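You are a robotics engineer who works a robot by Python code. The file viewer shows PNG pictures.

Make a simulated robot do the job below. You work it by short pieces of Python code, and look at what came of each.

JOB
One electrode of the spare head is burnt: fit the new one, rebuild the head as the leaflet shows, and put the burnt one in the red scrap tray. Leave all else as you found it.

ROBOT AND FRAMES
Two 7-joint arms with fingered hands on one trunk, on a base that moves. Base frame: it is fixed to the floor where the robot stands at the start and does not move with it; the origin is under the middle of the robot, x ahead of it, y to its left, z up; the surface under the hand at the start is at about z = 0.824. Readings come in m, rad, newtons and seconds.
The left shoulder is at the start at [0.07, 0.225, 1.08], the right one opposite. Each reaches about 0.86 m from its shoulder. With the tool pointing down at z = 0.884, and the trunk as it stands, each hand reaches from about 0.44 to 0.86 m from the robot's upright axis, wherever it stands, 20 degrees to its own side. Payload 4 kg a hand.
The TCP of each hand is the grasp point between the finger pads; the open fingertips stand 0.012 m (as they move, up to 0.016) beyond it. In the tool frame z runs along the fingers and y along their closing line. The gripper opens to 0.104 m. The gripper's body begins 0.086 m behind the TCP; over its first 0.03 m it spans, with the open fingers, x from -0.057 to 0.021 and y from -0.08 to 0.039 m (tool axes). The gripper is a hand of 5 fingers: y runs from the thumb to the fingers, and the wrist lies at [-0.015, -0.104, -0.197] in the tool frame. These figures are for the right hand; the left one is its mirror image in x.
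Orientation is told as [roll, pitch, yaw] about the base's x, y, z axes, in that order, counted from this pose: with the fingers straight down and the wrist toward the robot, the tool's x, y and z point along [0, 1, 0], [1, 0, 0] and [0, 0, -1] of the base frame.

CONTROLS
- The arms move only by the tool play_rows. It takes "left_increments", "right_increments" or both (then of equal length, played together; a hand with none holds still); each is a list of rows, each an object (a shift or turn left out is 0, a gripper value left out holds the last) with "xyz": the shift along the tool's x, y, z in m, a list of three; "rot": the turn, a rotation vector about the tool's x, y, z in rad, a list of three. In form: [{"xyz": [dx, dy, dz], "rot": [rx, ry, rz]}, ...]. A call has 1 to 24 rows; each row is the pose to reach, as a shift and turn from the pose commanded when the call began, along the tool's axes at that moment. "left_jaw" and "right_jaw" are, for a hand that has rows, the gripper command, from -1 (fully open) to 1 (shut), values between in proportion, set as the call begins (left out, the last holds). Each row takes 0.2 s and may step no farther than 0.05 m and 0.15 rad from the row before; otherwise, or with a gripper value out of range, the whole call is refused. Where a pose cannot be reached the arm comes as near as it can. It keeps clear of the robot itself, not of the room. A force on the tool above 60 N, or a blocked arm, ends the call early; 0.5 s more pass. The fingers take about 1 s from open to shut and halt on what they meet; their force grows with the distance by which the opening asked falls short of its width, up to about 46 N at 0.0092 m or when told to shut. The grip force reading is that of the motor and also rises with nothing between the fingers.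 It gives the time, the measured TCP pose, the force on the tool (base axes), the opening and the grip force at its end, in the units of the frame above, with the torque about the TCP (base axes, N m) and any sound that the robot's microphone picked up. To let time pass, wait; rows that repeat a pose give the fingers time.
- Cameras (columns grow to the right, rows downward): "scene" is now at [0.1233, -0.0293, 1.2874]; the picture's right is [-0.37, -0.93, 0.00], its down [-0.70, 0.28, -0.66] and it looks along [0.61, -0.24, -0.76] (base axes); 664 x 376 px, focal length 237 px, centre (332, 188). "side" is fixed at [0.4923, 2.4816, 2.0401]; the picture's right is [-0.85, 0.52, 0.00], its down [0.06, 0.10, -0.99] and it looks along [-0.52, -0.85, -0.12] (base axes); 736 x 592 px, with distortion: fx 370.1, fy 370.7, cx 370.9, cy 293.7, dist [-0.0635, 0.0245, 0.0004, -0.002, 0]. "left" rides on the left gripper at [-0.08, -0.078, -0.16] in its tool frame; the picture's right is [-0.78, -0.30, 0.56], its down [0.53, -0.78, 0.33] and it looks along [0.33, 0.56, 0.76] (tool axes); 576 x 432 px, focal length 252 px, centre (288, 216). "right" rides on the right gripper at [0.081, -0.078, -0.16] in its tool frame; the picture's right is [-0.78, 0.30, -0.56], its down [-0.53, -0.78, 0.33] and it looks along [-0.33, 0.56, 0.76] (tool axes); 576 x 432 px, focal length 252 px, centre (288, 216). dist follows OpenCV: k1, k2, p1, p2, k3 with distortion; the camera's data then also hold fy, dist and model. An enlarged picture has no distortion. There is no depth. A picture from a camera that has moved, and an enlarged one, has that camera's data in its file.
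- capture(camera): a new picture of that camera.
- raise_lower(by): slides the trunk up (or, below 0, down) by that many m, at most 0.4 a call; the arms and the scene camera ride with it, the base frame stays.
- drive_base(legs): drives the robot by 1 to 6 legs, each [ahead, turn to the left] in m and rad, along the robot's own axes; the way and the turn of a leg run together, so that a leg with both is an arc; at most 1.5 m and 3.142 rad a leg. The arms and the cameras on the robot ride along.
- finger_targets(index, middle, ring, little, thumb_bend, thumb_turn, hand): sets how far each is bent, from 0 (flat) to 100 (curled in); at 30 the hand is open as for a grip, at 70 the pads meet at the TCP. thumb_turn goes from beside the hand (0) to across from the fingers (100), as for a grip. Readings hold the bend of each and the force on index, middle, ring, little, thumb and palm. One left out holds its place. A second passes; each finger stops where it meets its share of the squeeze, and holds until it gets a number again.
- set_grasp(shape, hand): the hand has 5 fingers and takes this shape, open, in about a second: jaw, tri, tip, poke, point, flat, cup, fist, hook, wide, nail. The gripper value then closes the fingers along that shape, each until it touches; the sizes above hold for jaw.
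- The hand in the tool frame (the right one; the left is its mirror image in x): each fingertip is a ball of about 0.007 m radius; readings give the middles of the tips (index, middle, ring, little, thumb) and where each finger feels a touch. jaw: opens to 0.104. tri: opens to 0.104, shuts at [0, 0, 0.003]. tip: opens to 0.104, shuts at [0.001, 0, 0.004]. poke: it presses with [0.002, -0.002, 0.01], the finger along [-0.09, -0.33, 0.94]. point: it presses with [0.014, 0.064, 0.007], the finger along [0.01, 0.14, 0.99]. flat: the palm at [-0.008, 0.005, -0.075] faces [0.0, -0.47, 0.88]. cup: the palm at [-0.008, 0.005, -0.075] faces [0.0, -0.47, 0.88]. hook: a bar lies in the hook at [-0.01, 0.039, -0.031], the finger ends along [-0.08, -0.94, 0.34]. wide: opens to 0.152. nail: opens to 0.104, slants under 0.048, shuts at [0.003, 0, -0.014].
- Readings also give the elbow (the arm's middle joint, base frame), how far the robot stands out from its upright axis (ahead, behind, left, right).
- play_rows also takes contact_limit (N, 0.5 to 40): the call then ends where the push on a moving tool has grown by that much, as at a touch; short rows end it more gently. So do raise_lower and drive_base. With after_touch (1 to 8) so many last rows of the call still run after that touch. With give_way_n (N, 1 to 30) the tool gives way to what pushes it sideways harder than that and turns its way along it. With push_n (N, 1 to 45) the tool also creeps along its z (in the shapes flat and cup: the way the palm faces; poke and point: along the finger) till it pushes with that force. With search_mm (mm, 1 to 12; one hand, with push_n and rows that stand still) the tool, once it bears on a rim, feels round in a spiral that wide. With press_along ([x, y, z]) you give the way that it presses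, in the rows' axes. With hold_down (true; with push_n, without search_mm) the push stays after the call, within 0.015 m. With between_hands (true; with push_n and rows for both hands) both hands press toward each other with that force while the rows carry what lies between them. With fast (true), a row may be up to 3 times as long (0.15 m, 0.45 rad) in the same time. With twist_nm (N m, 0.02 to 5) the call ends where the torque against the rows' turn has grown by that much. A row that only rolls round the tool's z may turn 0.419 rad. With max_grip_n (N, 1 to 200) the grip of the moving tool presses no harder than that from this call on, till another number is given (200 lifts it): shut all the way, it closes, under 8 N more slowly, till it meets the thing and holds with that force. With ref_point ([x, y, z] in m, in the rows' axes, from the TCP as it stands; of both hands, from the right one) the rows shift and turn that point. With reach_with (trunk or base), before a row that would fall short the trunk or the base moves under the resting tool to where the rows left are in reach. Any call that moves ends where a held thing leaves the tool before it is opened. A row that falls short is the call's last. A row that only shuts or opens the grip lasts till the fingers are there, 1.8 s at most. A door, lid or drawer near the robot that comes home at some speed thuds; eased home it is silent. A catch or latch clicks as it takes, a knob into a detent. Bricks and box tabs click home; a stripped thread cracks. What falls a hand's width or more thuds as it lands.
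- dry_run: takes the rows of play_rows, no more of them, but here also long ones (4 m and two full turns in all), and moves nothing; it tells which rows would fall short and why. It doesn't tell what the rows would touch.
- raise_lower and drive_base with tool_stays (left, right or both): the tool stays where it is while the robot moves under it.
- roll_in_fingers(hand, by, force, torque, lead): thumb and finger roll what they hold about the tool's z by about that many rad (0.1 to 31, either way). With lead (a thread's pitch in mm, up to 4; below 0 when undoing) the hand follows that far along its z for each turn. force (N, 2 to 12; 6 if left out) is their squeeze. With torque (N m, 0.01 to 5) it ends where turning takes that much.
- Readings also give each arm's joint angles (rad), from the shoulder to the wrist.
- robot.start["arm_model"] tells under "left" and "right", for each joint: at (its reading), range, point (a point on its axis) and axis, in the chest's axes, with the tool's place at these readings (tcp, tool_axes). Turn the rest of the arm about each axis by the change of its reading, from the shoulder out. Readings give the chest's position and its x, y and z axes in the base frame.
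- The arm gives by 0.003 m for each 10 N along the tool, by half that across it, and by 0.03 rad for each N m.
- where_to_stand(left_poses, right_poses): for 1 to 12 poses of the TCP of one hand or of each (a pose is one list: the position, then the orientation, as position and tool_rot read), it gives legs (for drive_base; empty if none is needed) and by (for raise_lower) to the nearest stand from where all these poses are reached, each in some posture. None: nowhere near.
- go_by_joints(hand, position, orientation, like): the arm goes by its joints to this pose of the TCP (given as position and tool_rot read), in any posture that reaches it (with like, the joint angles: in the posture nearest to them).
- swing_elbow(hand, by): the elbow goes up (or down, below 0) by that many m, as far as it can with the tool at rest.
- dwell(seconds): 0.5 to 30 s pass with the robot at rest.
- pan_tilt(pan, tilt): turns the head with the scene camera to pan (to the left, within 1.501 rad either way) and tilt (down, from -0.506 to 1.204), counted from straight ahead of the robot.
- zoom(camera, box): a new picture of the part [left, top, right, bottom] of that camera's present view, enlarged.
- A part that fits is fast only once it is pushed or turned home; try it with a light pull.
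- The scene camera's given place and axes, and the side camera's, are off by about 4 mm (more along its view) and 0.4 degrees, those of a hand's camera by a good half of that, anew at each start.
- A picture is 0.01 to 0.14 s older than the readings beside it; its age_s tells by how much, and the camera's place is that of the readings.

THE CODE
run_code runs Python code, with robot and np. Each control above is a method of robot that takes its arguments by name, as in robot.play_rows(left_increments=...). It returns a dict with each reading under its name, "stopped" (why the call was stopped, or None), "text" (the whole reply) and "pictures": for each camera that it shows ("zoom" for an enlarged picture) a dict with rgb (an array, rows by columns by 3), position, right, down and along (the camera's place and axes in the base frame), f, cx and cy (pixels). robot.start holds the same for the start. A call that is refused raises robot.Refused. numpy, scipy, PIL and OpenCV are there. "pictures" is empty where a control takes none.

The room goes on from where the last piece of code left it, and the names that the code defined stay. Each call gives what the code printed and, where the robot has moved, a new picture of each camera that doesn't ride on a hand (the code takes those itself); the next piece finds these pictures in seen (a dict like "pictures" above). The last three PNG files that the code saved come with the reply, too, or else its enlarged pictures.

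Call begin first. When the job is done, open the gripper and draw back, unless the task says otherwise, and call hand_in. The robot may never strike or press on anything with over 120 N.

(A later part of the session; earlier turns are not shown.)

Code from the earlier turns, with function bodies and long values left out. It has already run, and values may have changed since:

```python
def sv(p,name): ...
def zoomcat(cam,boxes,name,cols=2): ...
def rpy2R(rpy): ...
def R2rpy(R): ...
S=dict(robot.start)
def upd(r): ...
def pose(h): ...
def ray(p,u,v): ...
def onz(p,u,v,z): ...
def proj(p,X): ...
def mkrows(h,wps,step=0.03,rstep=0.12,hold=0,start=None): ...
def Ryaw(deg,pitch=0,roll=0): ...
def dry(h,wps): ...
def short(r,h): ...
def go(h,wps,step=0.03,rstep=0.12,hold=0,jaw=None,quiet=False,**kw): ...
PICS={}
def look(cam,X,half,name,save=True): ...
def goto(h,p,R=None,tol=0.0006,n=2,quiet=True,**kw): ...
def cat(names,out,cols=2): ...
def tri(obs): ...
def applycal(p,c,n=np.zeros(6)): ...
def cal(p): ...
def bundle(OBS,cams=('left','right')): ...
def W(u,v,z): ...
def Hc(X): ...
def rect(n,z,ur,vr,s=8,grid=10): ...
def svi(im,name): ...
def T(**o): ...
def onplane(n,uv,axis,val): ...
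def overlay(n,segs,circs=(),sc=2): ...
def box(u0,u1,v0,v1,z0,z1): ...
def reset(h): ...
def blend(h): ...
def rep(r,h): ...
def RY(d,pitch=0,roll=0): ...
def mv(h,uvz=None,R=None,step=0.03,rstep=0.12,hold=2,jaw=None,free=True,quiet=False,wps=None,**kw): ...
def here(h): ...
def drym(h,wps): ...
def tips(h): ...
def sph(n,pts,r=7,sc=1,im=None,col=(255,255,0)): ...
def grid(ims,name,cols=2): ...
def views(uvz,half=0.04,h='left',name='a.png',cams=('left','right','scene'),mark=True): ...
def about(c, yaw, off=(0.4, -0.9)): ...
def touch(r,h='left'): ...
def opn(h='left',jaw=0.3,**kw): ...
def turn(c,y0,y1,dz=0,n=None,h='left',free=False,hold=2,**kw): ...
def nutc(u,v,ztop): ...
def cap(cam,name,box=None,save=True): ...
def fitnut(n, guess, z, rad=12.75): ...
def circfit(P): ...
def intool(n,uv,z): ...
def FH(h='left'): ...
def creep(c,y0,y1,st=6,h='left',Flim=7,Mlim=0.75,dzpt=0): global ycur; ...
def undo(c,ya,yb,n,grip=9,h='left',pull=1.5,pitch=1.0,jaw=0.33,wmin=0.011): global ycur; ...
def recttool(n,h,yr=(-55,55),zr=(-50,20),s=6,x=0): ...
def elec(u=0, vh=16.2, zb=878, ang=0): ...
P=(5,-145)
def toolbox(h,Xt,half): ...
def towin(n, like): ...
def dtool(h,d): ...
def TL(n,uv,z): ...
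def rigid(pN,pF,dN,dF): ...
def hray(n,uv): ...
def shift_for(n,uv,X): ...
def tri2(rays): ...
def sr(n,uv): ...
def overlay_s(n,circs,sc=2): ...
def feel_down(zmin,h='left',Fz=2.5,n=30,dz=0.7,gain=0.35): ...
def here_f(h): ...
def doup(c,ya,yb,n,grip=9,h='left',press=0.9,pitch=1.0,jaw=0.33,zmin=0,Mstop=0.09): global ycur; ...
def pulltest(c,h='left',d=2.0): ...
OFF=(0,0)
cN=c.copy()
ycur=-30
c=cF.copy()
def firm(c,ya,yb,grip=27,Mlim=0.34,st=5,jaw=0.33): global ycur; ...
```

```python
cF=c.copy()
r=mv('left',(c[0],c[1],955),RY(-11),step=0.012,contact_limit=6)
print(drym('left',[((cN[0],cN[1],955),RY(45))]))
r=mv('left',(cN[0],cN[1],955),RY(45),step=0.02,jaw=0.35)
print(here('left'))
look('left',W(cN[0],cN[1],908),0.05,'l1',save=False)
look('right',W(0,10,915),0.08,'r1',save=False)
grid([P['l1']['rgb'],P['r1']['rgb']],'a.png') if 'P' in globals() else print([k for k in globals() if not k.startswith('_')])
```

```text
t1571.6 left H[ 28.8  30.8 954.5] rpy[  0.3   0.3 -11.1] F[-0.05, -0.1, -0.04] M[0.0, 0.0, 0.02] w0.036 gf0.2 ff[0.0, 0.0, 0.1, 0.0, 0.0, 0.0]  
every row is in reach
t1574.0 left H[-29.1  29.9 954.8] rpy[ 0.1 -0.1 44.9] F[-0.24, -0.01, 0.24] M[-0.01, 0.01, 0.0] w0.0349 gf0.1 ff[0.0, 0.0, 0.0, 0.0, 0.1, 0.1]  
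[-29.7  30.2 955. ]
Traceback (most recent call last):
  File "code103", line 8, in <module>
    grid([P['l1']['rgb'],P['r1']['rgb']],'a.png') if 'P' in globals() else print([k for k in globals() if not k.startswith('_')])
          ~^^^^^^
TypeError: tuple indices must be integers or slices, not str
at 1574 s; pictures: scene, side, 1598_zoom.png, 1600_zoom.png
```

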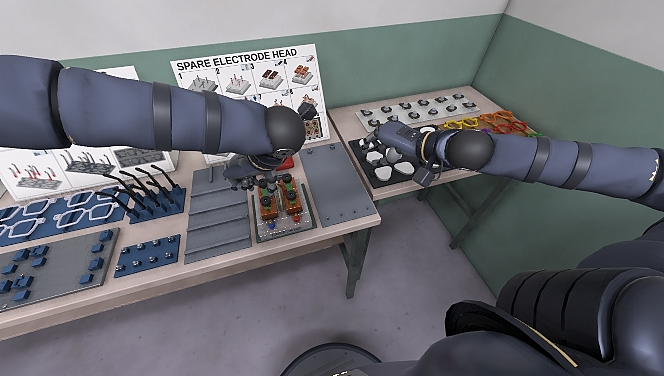

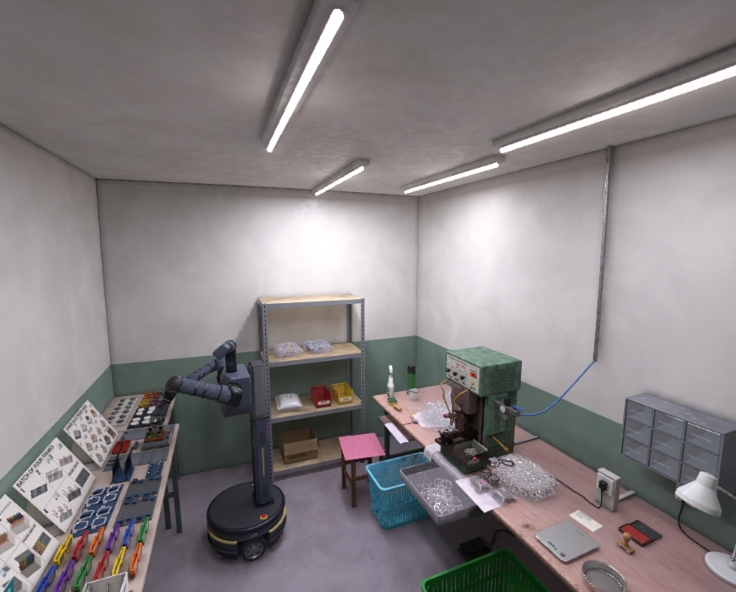

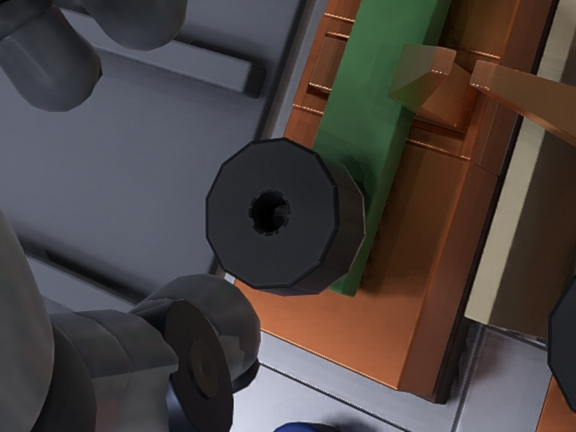

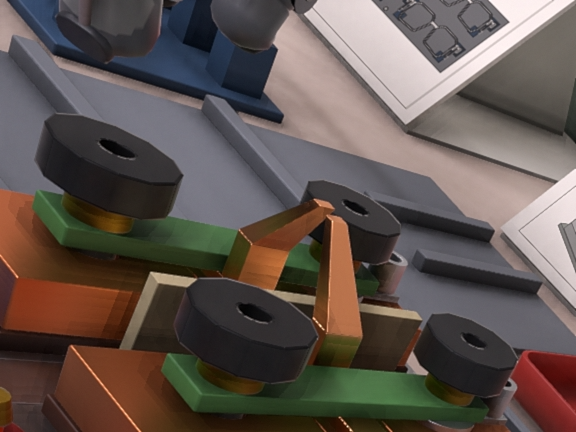

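```python
c=cN.copy(); ycur=45
r=mv('left',(c[0],c[1],925),RY(45),step=0.008,contact_limit=4)
r=mv('left',(c[0],c[1],c[2]),RY(45),step=0.004,contact_limit=4)
print(r['stopped'], touch(r))
look('left',W(cN[0],cN[1],908),0.04,'l1',save=False)
look('right',W(-20,25,910),0.06,'r1',save=False)
```

```text
t1575.8 left H[-30.1  31.  924.7] rpy[ 0.   0.1 44.9] F[0.05, -0.35, -0.07] M[0.01, -0.03, 0.03] w0.0349 gf0.0 ff[0.0, 0.0, 0.0, 0.0, 0.0, 0.0]  
t1577.2 left H[-30.2  30.2 909.8] rpy[ 0.1  0.1 44.9] F[-0.11, -0.01, -0.17] M[-0.03, -0.01, -0.02] w0.0349 gf0.1 ff[0.0, 0.1, 0.0, 0.0, 0.0, 0.0]  
None []
at 1577 s; pictures: scene, side, 1605_zoom.png, 1607_zoom.png
```

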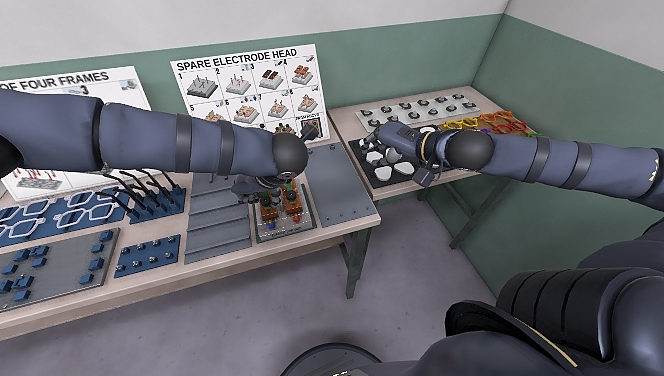

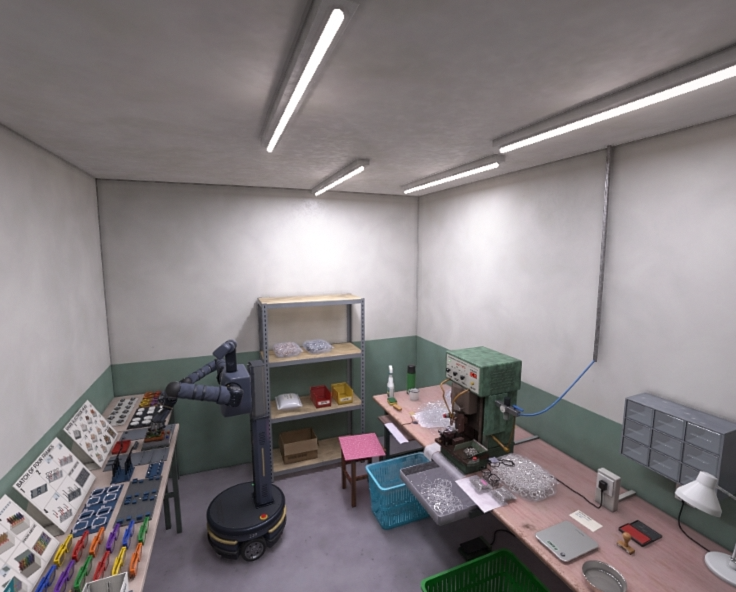

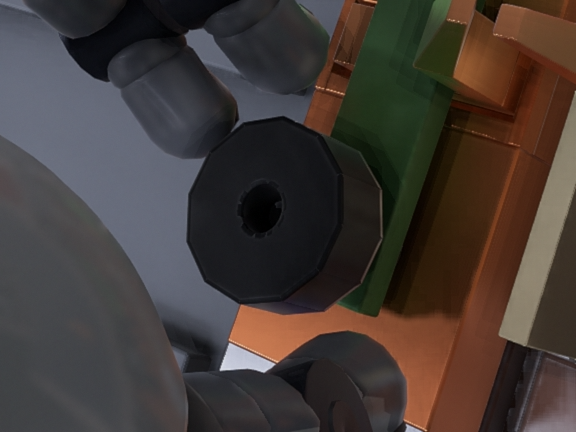

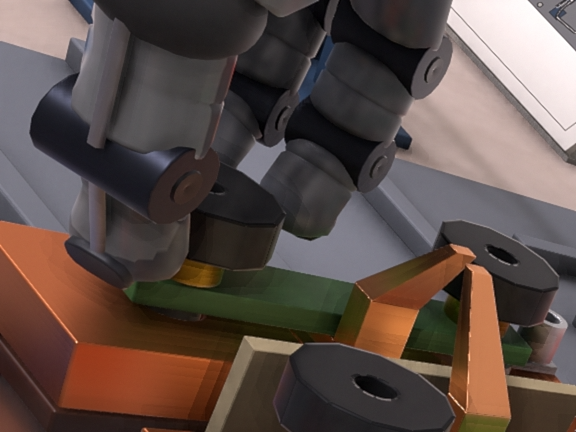

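```python
ok=firm(c,67,19,grip=27,Mlim=0.32,jaw=0.35); print(ok,c)
```

```text
t1582.7 left H[-30.3  30.7 909.2] rpy[ 0.1 -0.1 66.9] F[-0.42, 0.23, 0.18] M[0.02, -0.02, -0.03] w0.0167 gf27.2 ff[13.0, 16.6, 0.0, 0.0, 23.0, 0.0]  
['left_touch: [[-0.0063, 0.0106, 0.0034], [0.0056, 0.012, 0.004], -, -, [0.0003, -0.011, 0.0024]]']
y62 F [-1.7  1.5 -0.5] Mz 0.0 w 0.0164 gf 26.5 [13.0, 17.9, 0.0, 0.0, 23.1, 0.0] [-10.    9.6  -1.8] 
y57 F [-3.2  1.4  0.1] Mz 0.05 w 0.0166 gf 27.7 [12.6, 18.5, 0.1, 0.1, 23.4, 0.0] [-9.3  9.1 -3. ] 
y53 F [-4.2  1.5 -0.1] Mz 0.14 w 0.0167 gf 26.0 [10.7, 17.9, 0.0, 0.0, 24.1, 0.0] [-9.1  9.9 -3. ] 
y48 F [-3.4  1.5 -0.1] Mz 0.14 w 0.0163 gf 26.7 [10.4, 19.2, 0.1, 0.0, 24.9, 0.0] [-9.1 10.2 -1.7] 
y43 F [-3.5  1.5 -0.1] Mz 0.17 w 0.0163 gf 27.0 [10.0, 19.8, 0.0, 0.0, 25.3, 0.0] [-9.1 10.2 -1.7] 
y38 F [-3.1  1.  -0.1] Mz 0.2 w 0.0163 gf 26.9 [9.8, 20.5, 0.1, 0.0, 25.8, 0.0] [-9.1 10.2 -1.4] 
y33 F [-3.7  0.9  0.2] Mz 0.19 w 0.0163 gf 27.5 [9.9, 20.3, 0.1, 0.0, 26.2, 0.0] [-9.1 10.2 -1.4] 
y29 F [-4.3 -0.  -0. ] Mz 0.17 w 0.0163 gf 26.9 [10.0, 19.5, 0.1, 0.0, 26.6, 0.0] [-9.1 10.2 -1.4] 
y24 F [-3.9  0.4  0. ] Mz 0.21 w 0.0163 gf 26.6 [10.3, 20.1, 0.0, 0.0, 26.3, 0.0] [-9.1 10.2 -1.4] 
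y19 F [-2.1 -0.8  0.4] Mz 0.21 w 0.0161 gf 26.8 [11.3, 18.8, 0.0, 0.0, 26.3, 0.0] [-9.1 10.2  0.3] 
True [-29.66790192  30.56705095 909.8       ]
at 1596 s; pictures: scene, side, a.png
```

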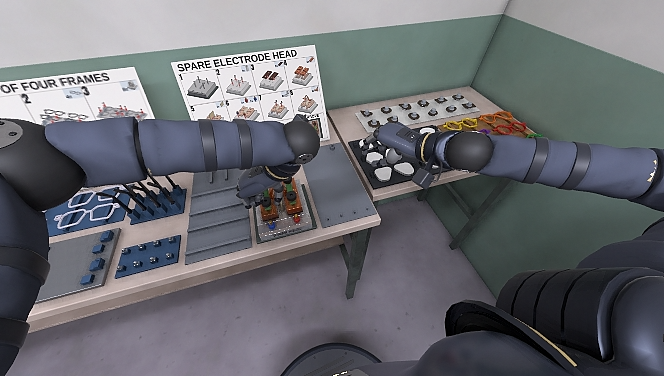

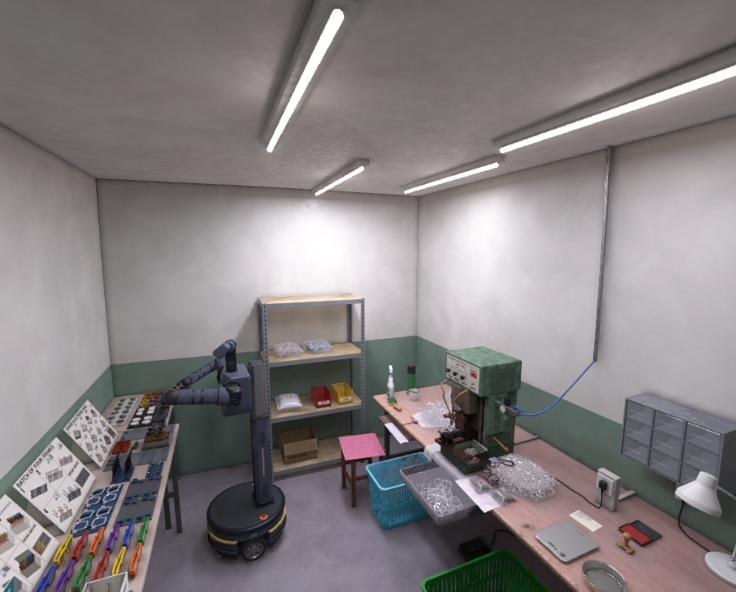

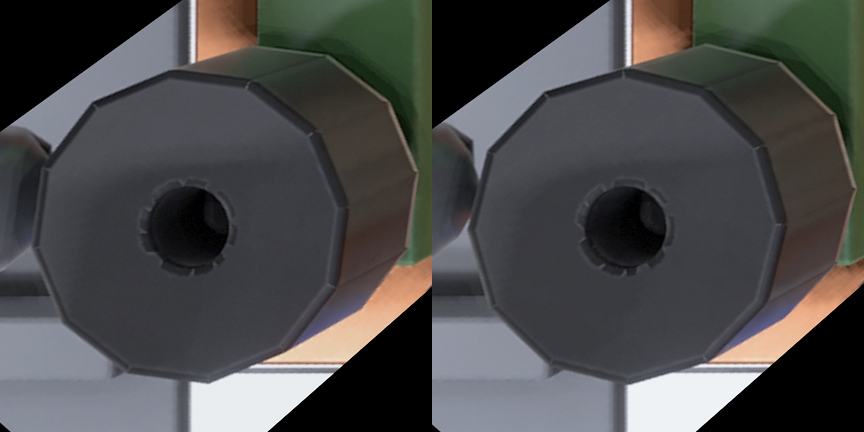

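```python
ok=firm(c,67,19,grip=30,Mlim=0.32,jaw=0.35); print(ok,c)
```

```text
t1600.5 left H[-29.2  30.4 909.9] rpy[ 0.  -0.1 67. ] F[-0.76, 0.62, 0.24] M[-0.01, -0.01, 0.05] w0.0166 gf20.8 ff[9.4, 12.8, 0.0, 0.0, 19.0, 0.0]  
['left_touch: [[-0.0062, 0.0104, 0.003], [0.0053, 0.0121, 0.0045], -, -, [-0.0007, -0.0124, 0.0033]]']
y62 F [-1.6 -0.3  0.1] Mz 0.11 w 0.0147 gf 29.9 [14.4, 20.0, 0.0, 0.0, 25.9, 0.0] [-10.6   9.8  -2.7] 
y57 F [-4.2  1.3  0.6] Mz 0.21 w 0.0137 gf 30.1 [15.7, 28.0, 0.0, 0.1, 30.0, 0.0] [-10.6   8.5  -4.3] 
y53 F [-5.8  3.2  1.2] Mz 0.22 w 0.0135 gf 29.6 [15.4, 29.6, 0.0, 0.0, 30.4, 0.0] [-11.1   8.5  -4.3] 
y48 F [-4.5  2.2  1.3] Mz 0.21 w 0.0135 gf 30.1 [12.8, 18.5, 0.0, 0.0, 27.9, 0.0] [-9.9 10.3 -1.8] 
y43 F [-3.2  1.5  0.4] Mz 0.25 w 0.0137 gf 30.0 [14.3, 25.8, 0.1, 0.0, 29.8, 0.0] [-11.1   8.9  -1.8] 
y38 F [-4.5  1.8  1.2] Mz 0.28 w 0.0138 gf 30.5 [13.9, 25.9, 0.0, 0.0, 30.5, 0.1] [-9.7  8.9 -1.8] 
y33 F [-2.8  0.2  0.5] Mz 0.29 w 0.0138 gf 29.2 [14.7, 24.6, 0.0, 0.1, 30.2, 0.1] [-11.1   8.9  -1.8] 
y29 F [-2.8  0.5 -0.2] Mz 0.26 w 0.0137 gf 29.4 [14.4, 24.4, 0.1, 0.0, 30.8, 0.0] [-11.1   8.9  -2.3] 
y24 F [-3.6  1.1  0.2] Mz 0.3 w 0.0136 gf 30.5 [14.3, 24.8, 0.1, 0.0, 31.0, 0.1] [-11.1   8.9  -2.3] 
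y19 F [-3.1  0.7  0. ] Mz 0.32 w 0.0136 gf 30.1 [14.4, 24.9, 0.0, 0.1, 31.1, 0.1] [-11.1   8.9  -2.3] 
True [-29.58514943  30.65395334 909.8       ]
at 1614 s; pictures: scene, side, a.png
```

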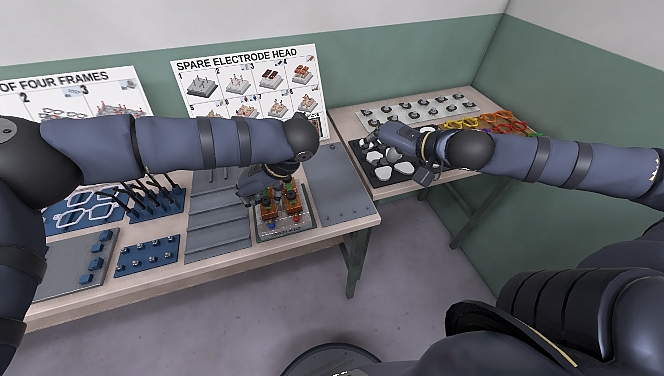

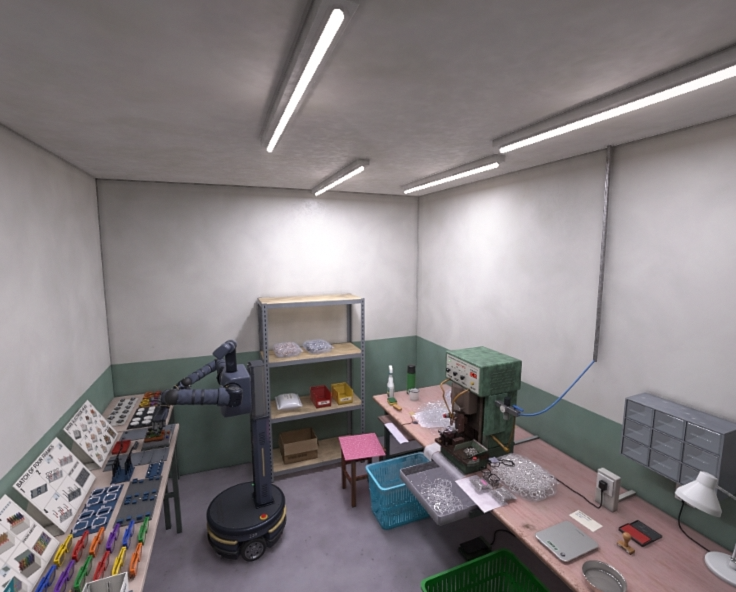

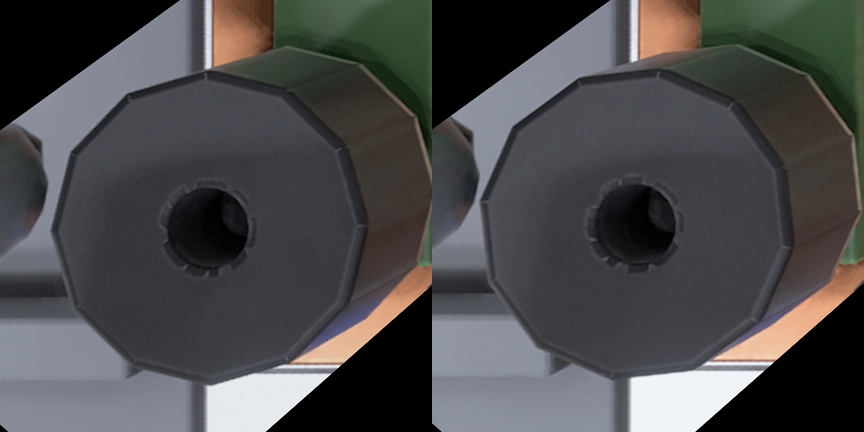

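```python
cN=c.copy()
turn(c,ycur,45,free=True); ycur=45
r=mv('left',(c[0],c[1],955),RY(45),step=0.012,contact_limit=6)
r=mv('left',(cF[0],cF[1],955),RY(-30),step=0.02,jaw=0.33)
c=cF.copy(); ycur=-30
r=mv('left',(c[0],c[1],925),RY(-30),step=0.008,contact_limit=4)
if not r['stopped']:
    r=mv('left',(c[0],c[1],c[2]),RY(-30),step=0.004,contact_limit=4)
print(r['stopped'], touch(r))
look('left',W(c[0],c[1],908),0.04,'l1',save=False)
look('right',W(20,25,910),0.06,'r1',save=False)
```

```text
t1617.5 left H[-32.3  30.1 955. ] rpy[ 0.1  0.  45.1] F[-0.21, 0.12, -0.36] M[-0.01, -0.02, -0.02] w0.0344 gf0.1 ff[0.1, 0.0, 0.0, 0.0, 0.1, 0.1]  
t1620.4 left H[ 30.7  30.3 956.8] rpy[ -0.3   0.  -29.9] F[-0.28, -0.25, 0.07] M[-0.07, 0.02, -0.01] w0.0344 gf0.0 ff[0.0, 0.1, 0.1, 0.0, 0.0, 0.1]  
t1622.2 left H[ 30.5  30.6 924.8] rpy[ -0.3   0.1 -29.9] F[-0.34, -0.1, -0.44] M[0.02, 0.0, 0.01] w0.0344 gf0.1 ff[0.1, 0.0, 0.1, 0.1, 0.0, 0.0]  
t1623.6 left H[ 31.7  30.6 912. ] rpy[ -0.3   0.1 -29.9] F[0.04, 0.05, 0.48] M[0.0, 0.02, 0.01] w0.0344 gf0.2 ff[0.1, 0.1, 0.0, 0.0, 0.1, 0.0]  
None []
at 1624 s; pictures: scene, side, 1657_zoom.png, 1659_zoom.png
```

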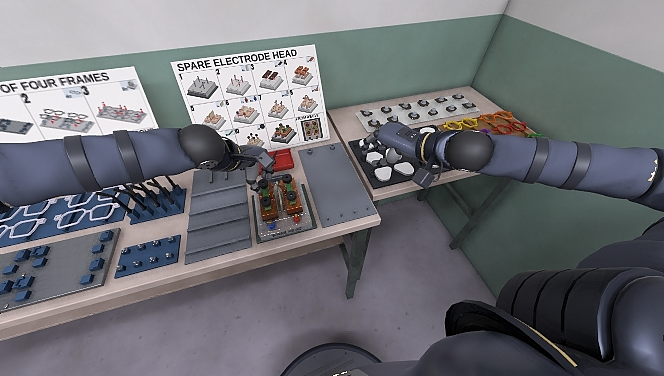

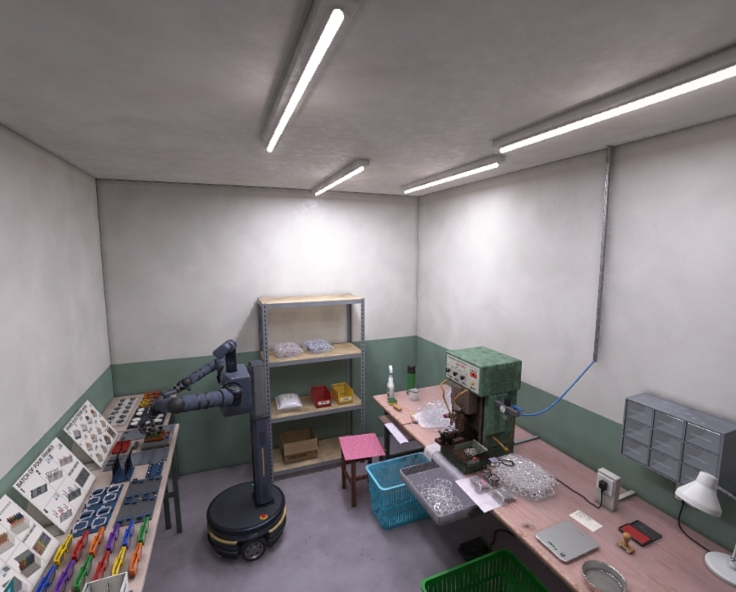

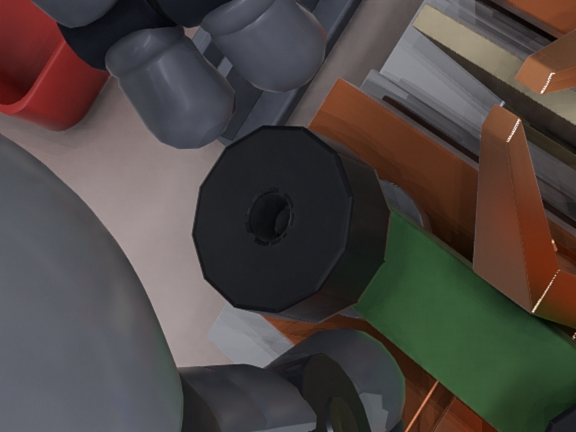

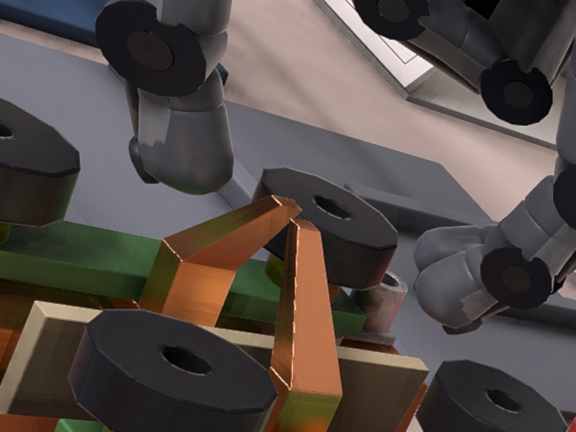

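```python
c[2]=910.2
ok=firm(c,-11,-60,grip=30,Mlim=0.31,jaw=0.33); print(ok,c)
```

```text
t1628.8 left H[ 31.1  31.7 910. ] rpy[  0.1   0.1 -10.9] F[-2.13, 0.03, -0.29] M[0.0, 0.0, 0.09] w0.0136 gf29.9 ff[12.2, 15.0, 0.1, 0.0, 29.2, 0.1]  
['left_touch: [[-0.0086, 0.01, 0.0034], [0.0069, 0.0109, 0.004], -, -, [0.0003, -0.0123, 0.0032]]']
y-16 F [-1.3  0.5  0.3] Mz 0.18 w 0.0136 gf 30.3 [13.9, 15.1, 0.0, 0.0, 29.5, 0.0] [-10.1   7.9  -3.5] 
y-21 F [-0.4  0.9  0.2] Mz 0.2 w 0.0135 gf 30.1 [14.1, 16.4, 0.0, 0.1, 29.8, 0.1] [-9.1  7.9 -3.7] 
y-26 F [0.2 1.6 0.6] Mz 0.3 w 0.0135 gf 30.1 [14.5, 18.1, 0.1, 0.1, 32.1, 0.0] [-9.1  8.4 -3.7] 
y-31 F [0.2 2.9 0.6] Mz 0.29 w 0.0134 gf 30.0 [13.4, 19.8, 0.0, 0.1, 33.8, 0.0] [-9.1  7.8 -3.2] 
y-36 F [ 5.6 -2.4 -0.2] Mz 0.05 w 0.0057 gf 30.0 [11.2, 0.1, 0.0, 0.1, 0.0, 0.0] [-11.5  13.6  12.6] 
t1635.1 left H[ 31.8  20.  911.8] rpy[ -0.3  -0.6 -40.9] F[3.51, -12.12, -0.19] M[0.01, 0.0, 0.03] w0.0004 gf29.6 ff[7.3, 0.0, 0.0, 0.0, 0.1, 0.0] stopped in row 4 (left hand): the held thing left the tool; the commanded pose is now the measured one ['stopped in row 4 (left hand): the held thing left the tool; the commanded pose is now the measured one']
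y-40 F [  5.5 -11.4  -0.2] Mz 0.03 w 0.0004 gf 29.6 [7.3, 0.0, 0.0, 0.0, 0.1, 0.0] [-7.4  6.8  4.5] 
False [ 30.1887469   30.86909224 910.2       ]
at 1639 s; pictures: scene, side, a.png
```

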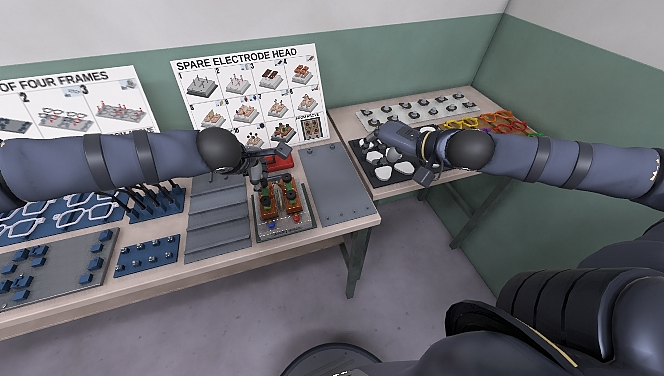

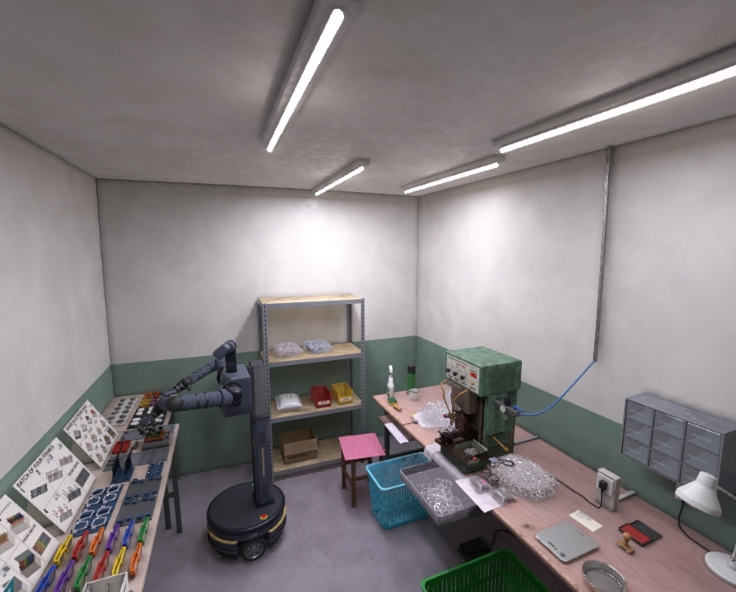

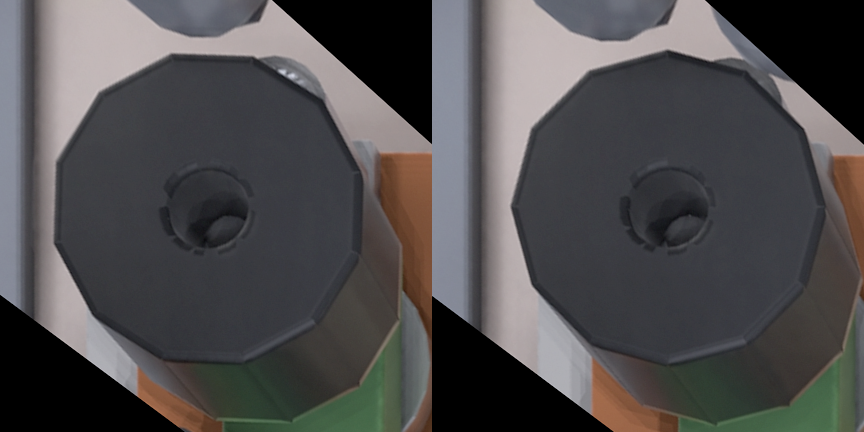

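```python
print(here('left'), FH(), S['left_finger forces'])
r=mv('left',(c[0],c[1],960),RY(-11),step=0.012,contact_limit=6)
r=mv('left',(10,45,985),RY(10),step=0.02)
look('left',W(0,0,900),0.07,'l1',save=False)
look('right',W(0,0,905),0.07,'r1',save=False)
look('scene',W(0,0,890),0.12,'s1',save=False)
```

```text
[ 29.9  32.9 909.8] [ 0.06075432  0.06090084 -0.22      ] [0.0, 0.1, 0.0, 0.0, 0.0, 0.0]
t1641.6 left H[ 30.4  32.9 960.1] rpy[  0.2  -0.1 -11. ] F[0.21, 0.14, 0.08] M[-0.01, 0.02, 0.02] w0.0355 gf0.1 ff[0.0, 0.1, 0.1, 0.1, 0.0, 0.0]  
t1643.0 left H[  9.9  46.2 985.3] rpy[-0.2  0.  10. ] F[0.09, 0.23, 0.0] M[0.01, 0.02, 0.04] w0.0355 gf0.1 ff[0.0, 0.0, 0.1, 0.0, 0.0, 0.1]  
at 1643 s; pictures: scene, side, 1681_zoom.png, 1683_zoom.png, 1685_zoom.png
```

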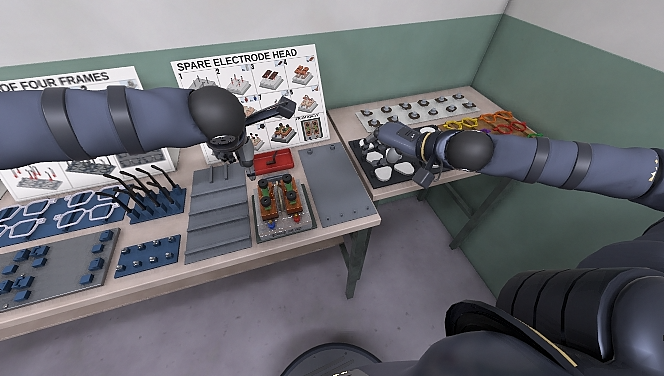

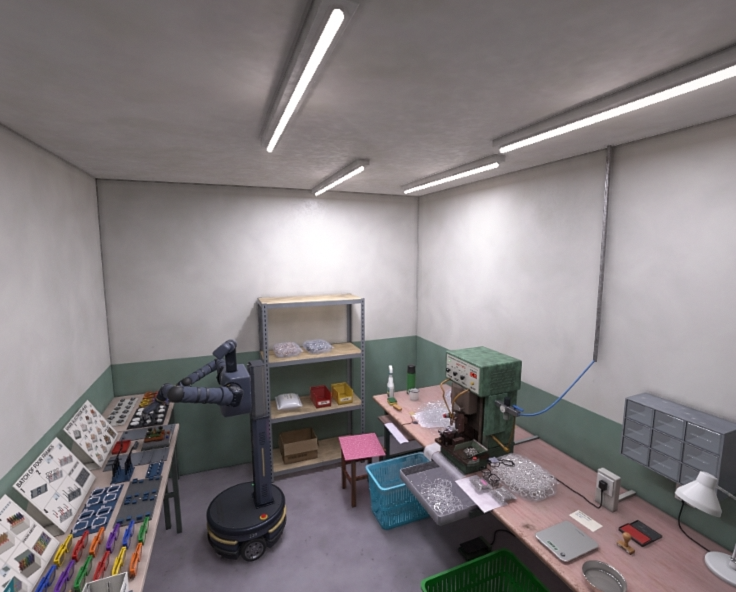

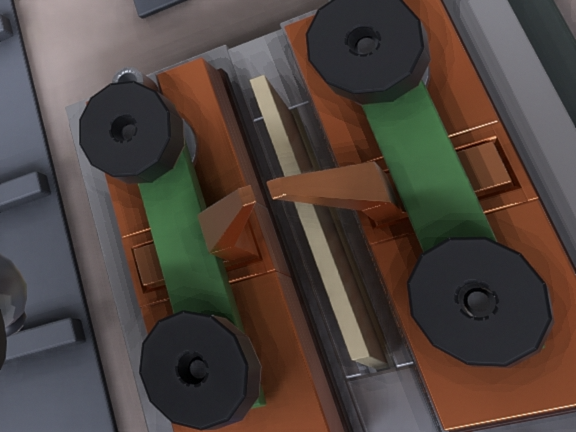

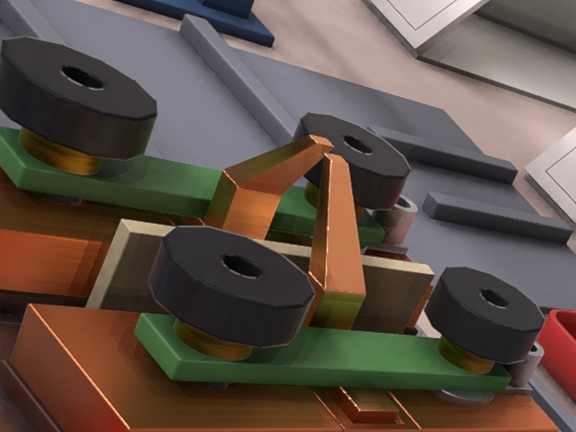

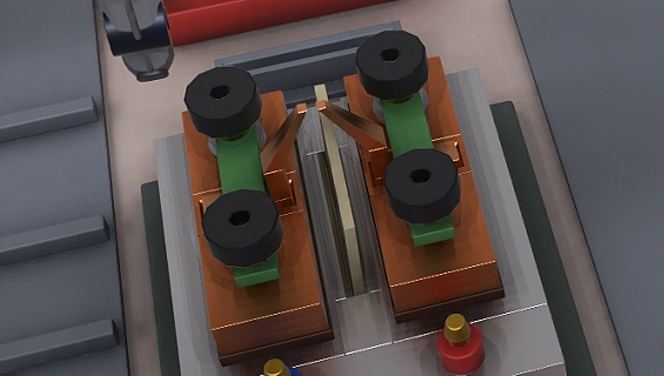

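```python
print(Hc(PICS['l1']['position']), Hc(PICS['s1']['position']))
cp=Hc(PICS['l1']['position']); h0=here('left')
r=mv('left',(h0[0]-10,h0[1]-cp[1],985),RY(10),step=0.02)
look('left',W(0,0,890),0.07,'l2',save=False)
print(Hc(PICS['l2']['position']))
svi(np.hstack([rect('l2',898,(-45,45),(-25,25),s=8),rect('l2',865,(-45,45),(-25,25),s=8),rect('s1',898,(-45,45),(-25,25),s=8)]),'a.png')
print(list(PICS.keys()))
```

```text
[ -52.8  -47.4 1145.2] [-403.8  -18.9 1359.5]
t1644.3 left H[-3.000e-01  9.290e+01  9.857e+02] rpy[-0.2  0.1  9.7] F[-0.26, 0.06, 0.09] M[0.0, 0.01, 0.02] w0.0355 gf0.1 ff[0.0, 0.0, 0.1, 0.0, 0.0, 0.0]  
[ -62.9    0.  1145.3]
['r1', '_tmp', 'r1z', 'r1y', 'r2', 'r2z', 'r2y', 'ra', 'raz', 'rb', 'rbz', 'rc', 'rcz', 'rd', 'rdz', 'la', 'laz', 'lb', 'lbz', 'lc', 'lcz', 'ld', 'ldz', 're', 'rez', 'rey', 'rf', 'rfz', 'rfy', 'rfx', 'a1', 'a2', 'a3', 'a4', 'vleft', 'vright', 'vscene', 'n0', 'n0l', 'n1', 'n1l', 'c1', 'c2', 'n27', 'n31', 'n35', 'n39', 'n43', 'n48', 'n54', 'n62', 's0', 's1', 's2', 's3', 's4', 's5', 'p5', 'p7', 'p10', 'p14', 'nutA', 'd1', 'd2', 'd3', 'd4', 'e1', 'e2', 'nutB', '_t', 'f', 'g1', 'g2', 'clampgrip', 'k1', 'k2', 'clampfree', 'k4', 'clampdown', 'seat_open', 'seat_grip', 'seat_up', 't1', 't2', 't3', 't4', 'ne0', 'e_r1', 'e_r2', 'ne_open', 'ne_held', 'ne_up', 'ne_in', 'cl1', 'cl2', 'cl3', 'm1', 'm2', 'm3', 'm4', 'm5', 'm6', 'nb1', 'nb2', 'nb3', 'na2', 'fa', 'fb', 'l1', 'l2']
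at 1644 s; pictures: scene, side, a.png
```

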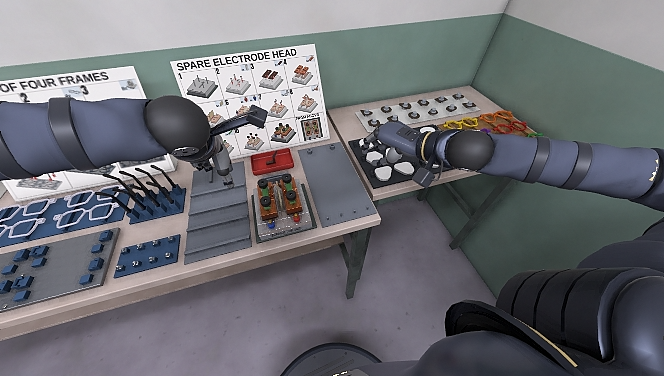

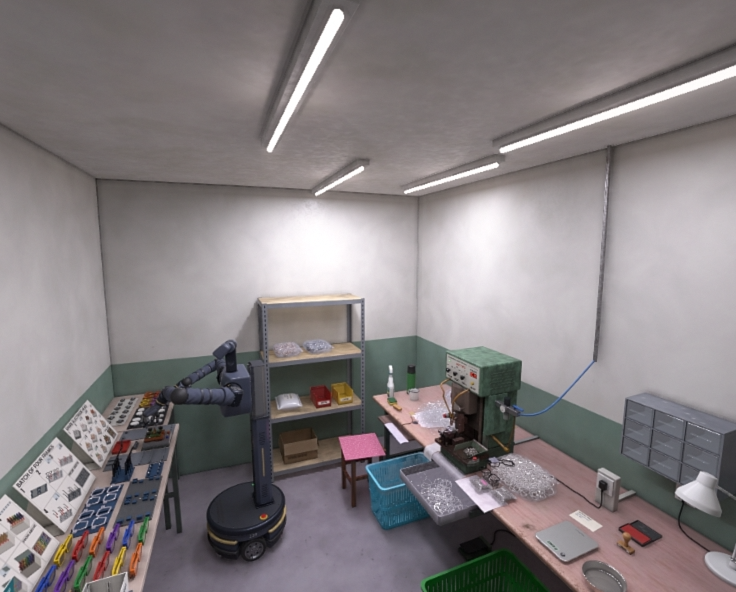

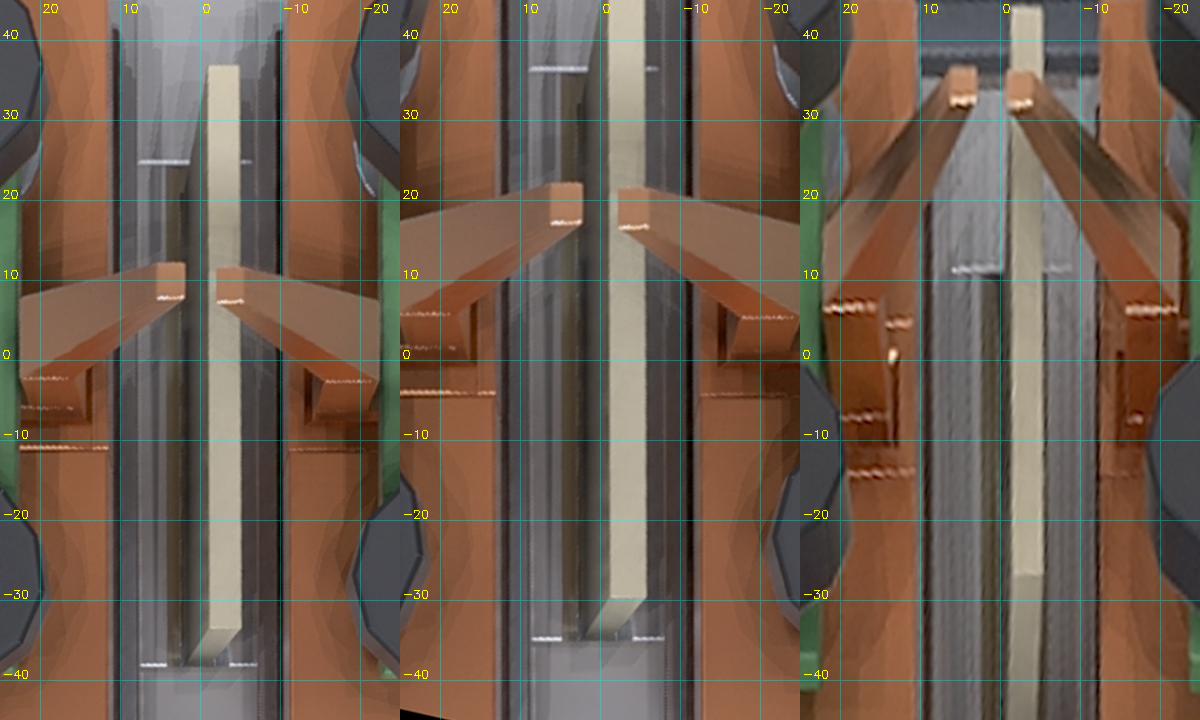

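```python
r=upd(robot.set_grasp(shape='poke',hand='left'))
print(np.array(S['left_fingertips'])*1000)
print(drym('left',[((-28,-3,950),RY(0)),((-28,-3,908),RY(0))]))
r=mv('left',(-28,-3,965),RY(0),step=0.02)
print(tips('left'))
look('right',W(-25,0,935),0.09,'r1',save=False)
look('left',W(-25,0,915),0.07,'l1',save=False)
```

```text
[[ -2.2   4.6   4.9]
 [  9.1  -2.2 -41.3]
 [ 24.6  -7.5 -52.6]
 [ 37.1  -8.6 -56.8]
 [-10.    0.  -38.8]]
every row is in reach
t1648.0 left H[-27.7  -1.5 965.8] rpy[0.2 0.1 0. ] F[0.07, 0.02, 0.01] M[0.02, 0.02, 0.02] w0.0 gf0.0 ff[0.0, 0.0, 0.0, 0.0, 0.1, 0.0]  
[[ -26.8   -3.3  962.5]
 [ -32.2    7.8 1012.4]
 [ -34.7   23.  1021.7]
 [ -36.5   35.3 1026.1]
 [ -30.2   -7.8 1007. ]]
at 1648 s; pictures: scene, side, 1695_zoom.png, 1697_zoom.png
```

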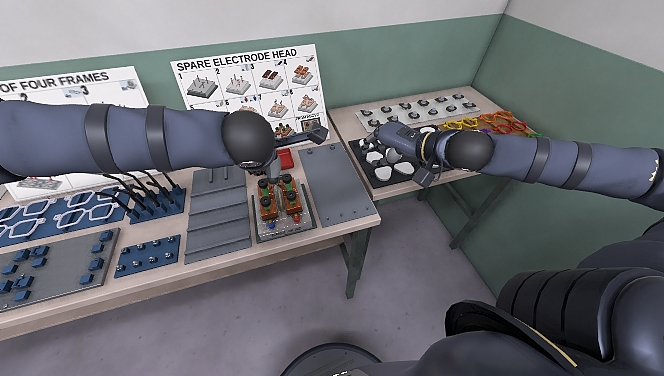

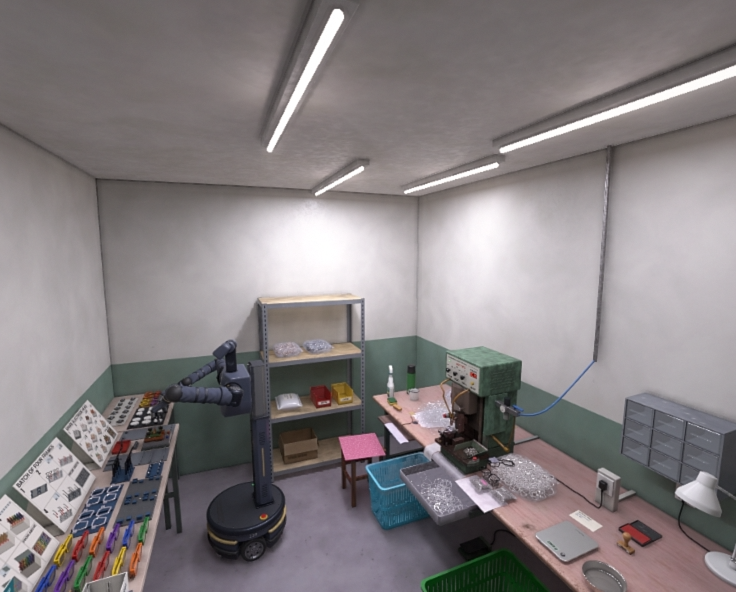

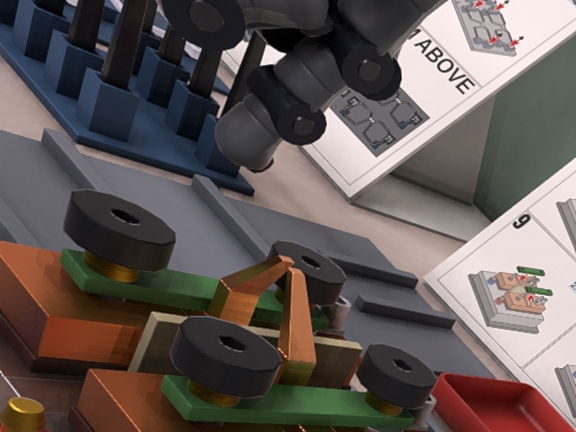

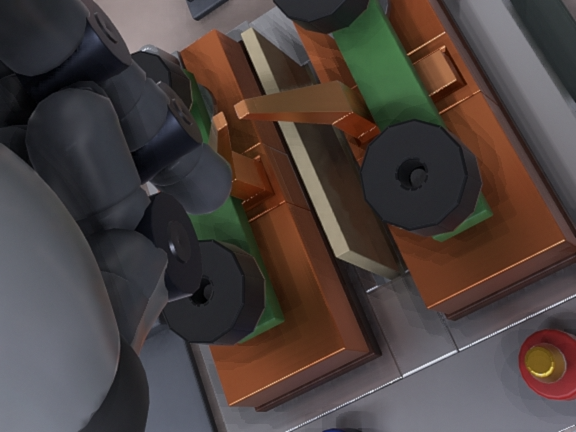

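```python
Rp=RY(0,pitch=-20)
print(drym('left',[((-33,-0.8,950),Rp),((-33,-0.8,905),Rp)]))
r=mv('left',(-33,-0.8,945),Rp,step=0.015)
r=mv('left',(-33,-0.8,916),Rp,step=0.006,contact_limit=2.5)
print(here('left'),tips('left')[0])
look('right',W(-25,0,910),0.05,'r1',save=False)
look('left',W(-25,0,900),0.04,'l1',save=False)
look('scene',W(-25,0,900),0.07,'s1',save=False)
```

```text
every row is in reach
t1649.1 left H[-3.420e+01  1.000e-01  9.452e+02] rpy[  0.2 -19.9   0. ] F[-0.21, 0.15, 0.58] M[-0.01, 0.0, 0.0] w0.0 gf0.0 ff[0.0, 0.0, 0.0, 0.0, 0.0, 0.0]  
t1650.8 left H[-33.9  -1.  915.2] rpy[  0.2 -19.7   0. ] F[-0.32, -0.22, -0.42] M[0.03, -0.01, -0.01] w0.0 gf0.0 ff[0.0, 0.0, 0.1, 0.0, 0.0, 0.0]  
[-3.310e+01 -8.000e-01  9.159e+02] [-31.9  -2.7 912.4]
at 1651 s; pictures: scene, side, 1703_zoom.png, 1705_zoom.png, 1707_zoom.png
```

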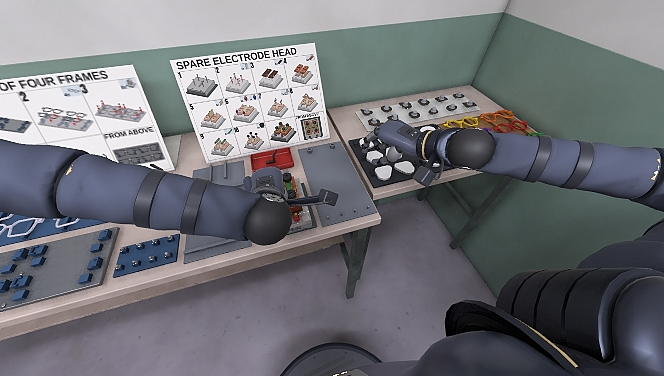

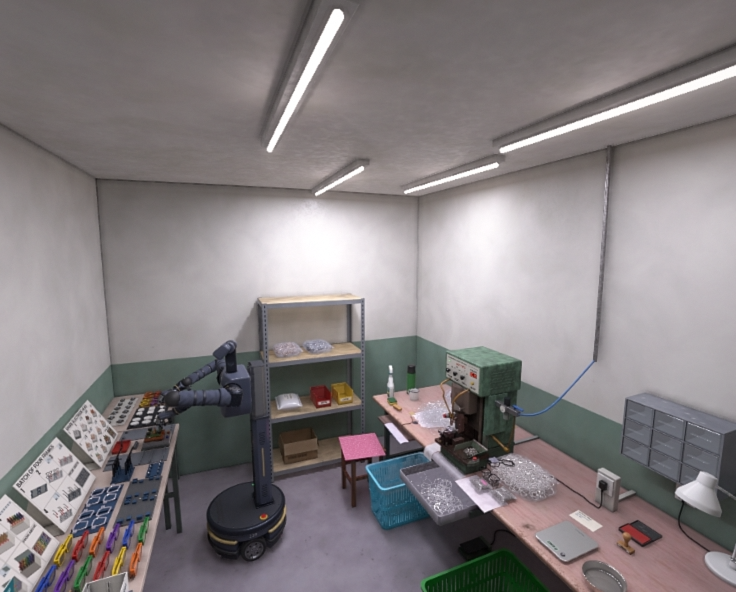

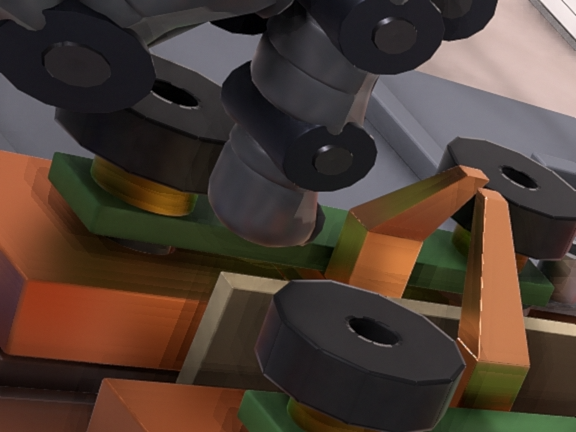

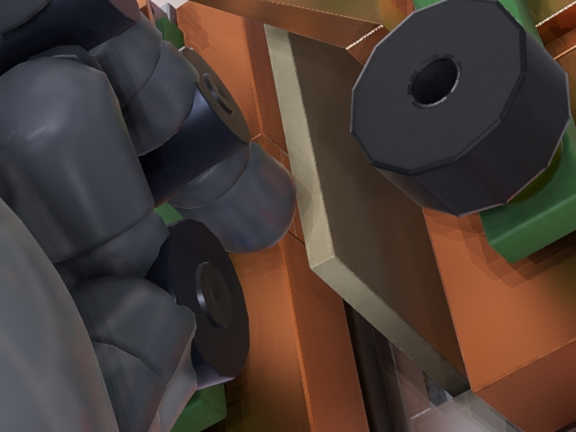

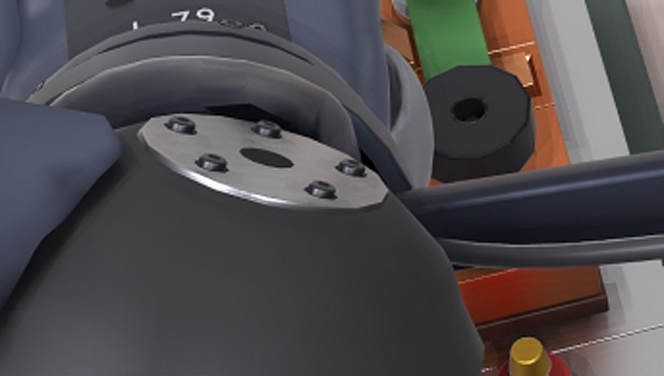

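```python
print(np.array(S['left_fingertips'][0])*1000)
u0,v0=-28,-1.5
r=mv('left',(u0,v0,913),Rp,step=0.003,contact_limit=2.5)
for z in np.arange(912,904,-0.75):
    r=mv('left',(u0,v0,z),Rp,hold=2,free=False,quiet=True)
    print(z,FH().round(1),S['left_finger forces'],touch(r))
    if S['left_finger forces'][0]>0.8: break
zt=z
look('right',W(-25,0,905),0.04,'r1',save=False)
look('left',W(-25,0,895),0.04,'l1',save=False)
```

```text
[-1.8  0.9  3.3]
t1651.8 left H[-2.800e+01 -8.000e-01  9.129e+02] rpy[  0.2 -19.7   0. ] F[0.21, 0.0, 0.34] M[-0.03, 0.01, -0.01] w0.0 gf0.0 ff[0.0, 0.1, 0.1, 0.1, 0.0, 0.1]  
912.0 [-0.   0.6 -0.1] [0.0, 0.1, 0.1, 0.1, 0.1, 0.1] []
911.25 [-0.2 -0.3 -0.3] [0.0, 0.0, 0.0, 0.0, 0.1, 0.0] []
910.5 [0.4 0.2 0.1] [0.0, 0.0, 0.0, 0.0, 0.0, 0.0] []
909.75 [ 0.2 -0.2 -0.1] [0.0, 0.0, 0.0, 0.0, 0.0, 0.1] []
909.0 [-0.2  0.3 -0.2] [0.0, 0.0, 0.0, 0.1, 0.0, 0.0] []
908.25 [-0.1 -0.2 -0.1] [0.0, 0.0, 0.0, 0.0, 0.1, 0.0] []
907.5 [-0.3 -0.  -0.5] [0.0, 0.1, 0.0, 0.1, 0.0, 0.1] []
906.75 [0.4 0.4 0.6] [0.9, 0.0, 0.0, 0.0, 0.0, 0.0] ['left_touch: [[-0.0024, 0.0012, 0.0101], -, -, -, -]']
at 1658 s; pictures: scene, side, 1719_zoom.png, 1721_zoom.png
```

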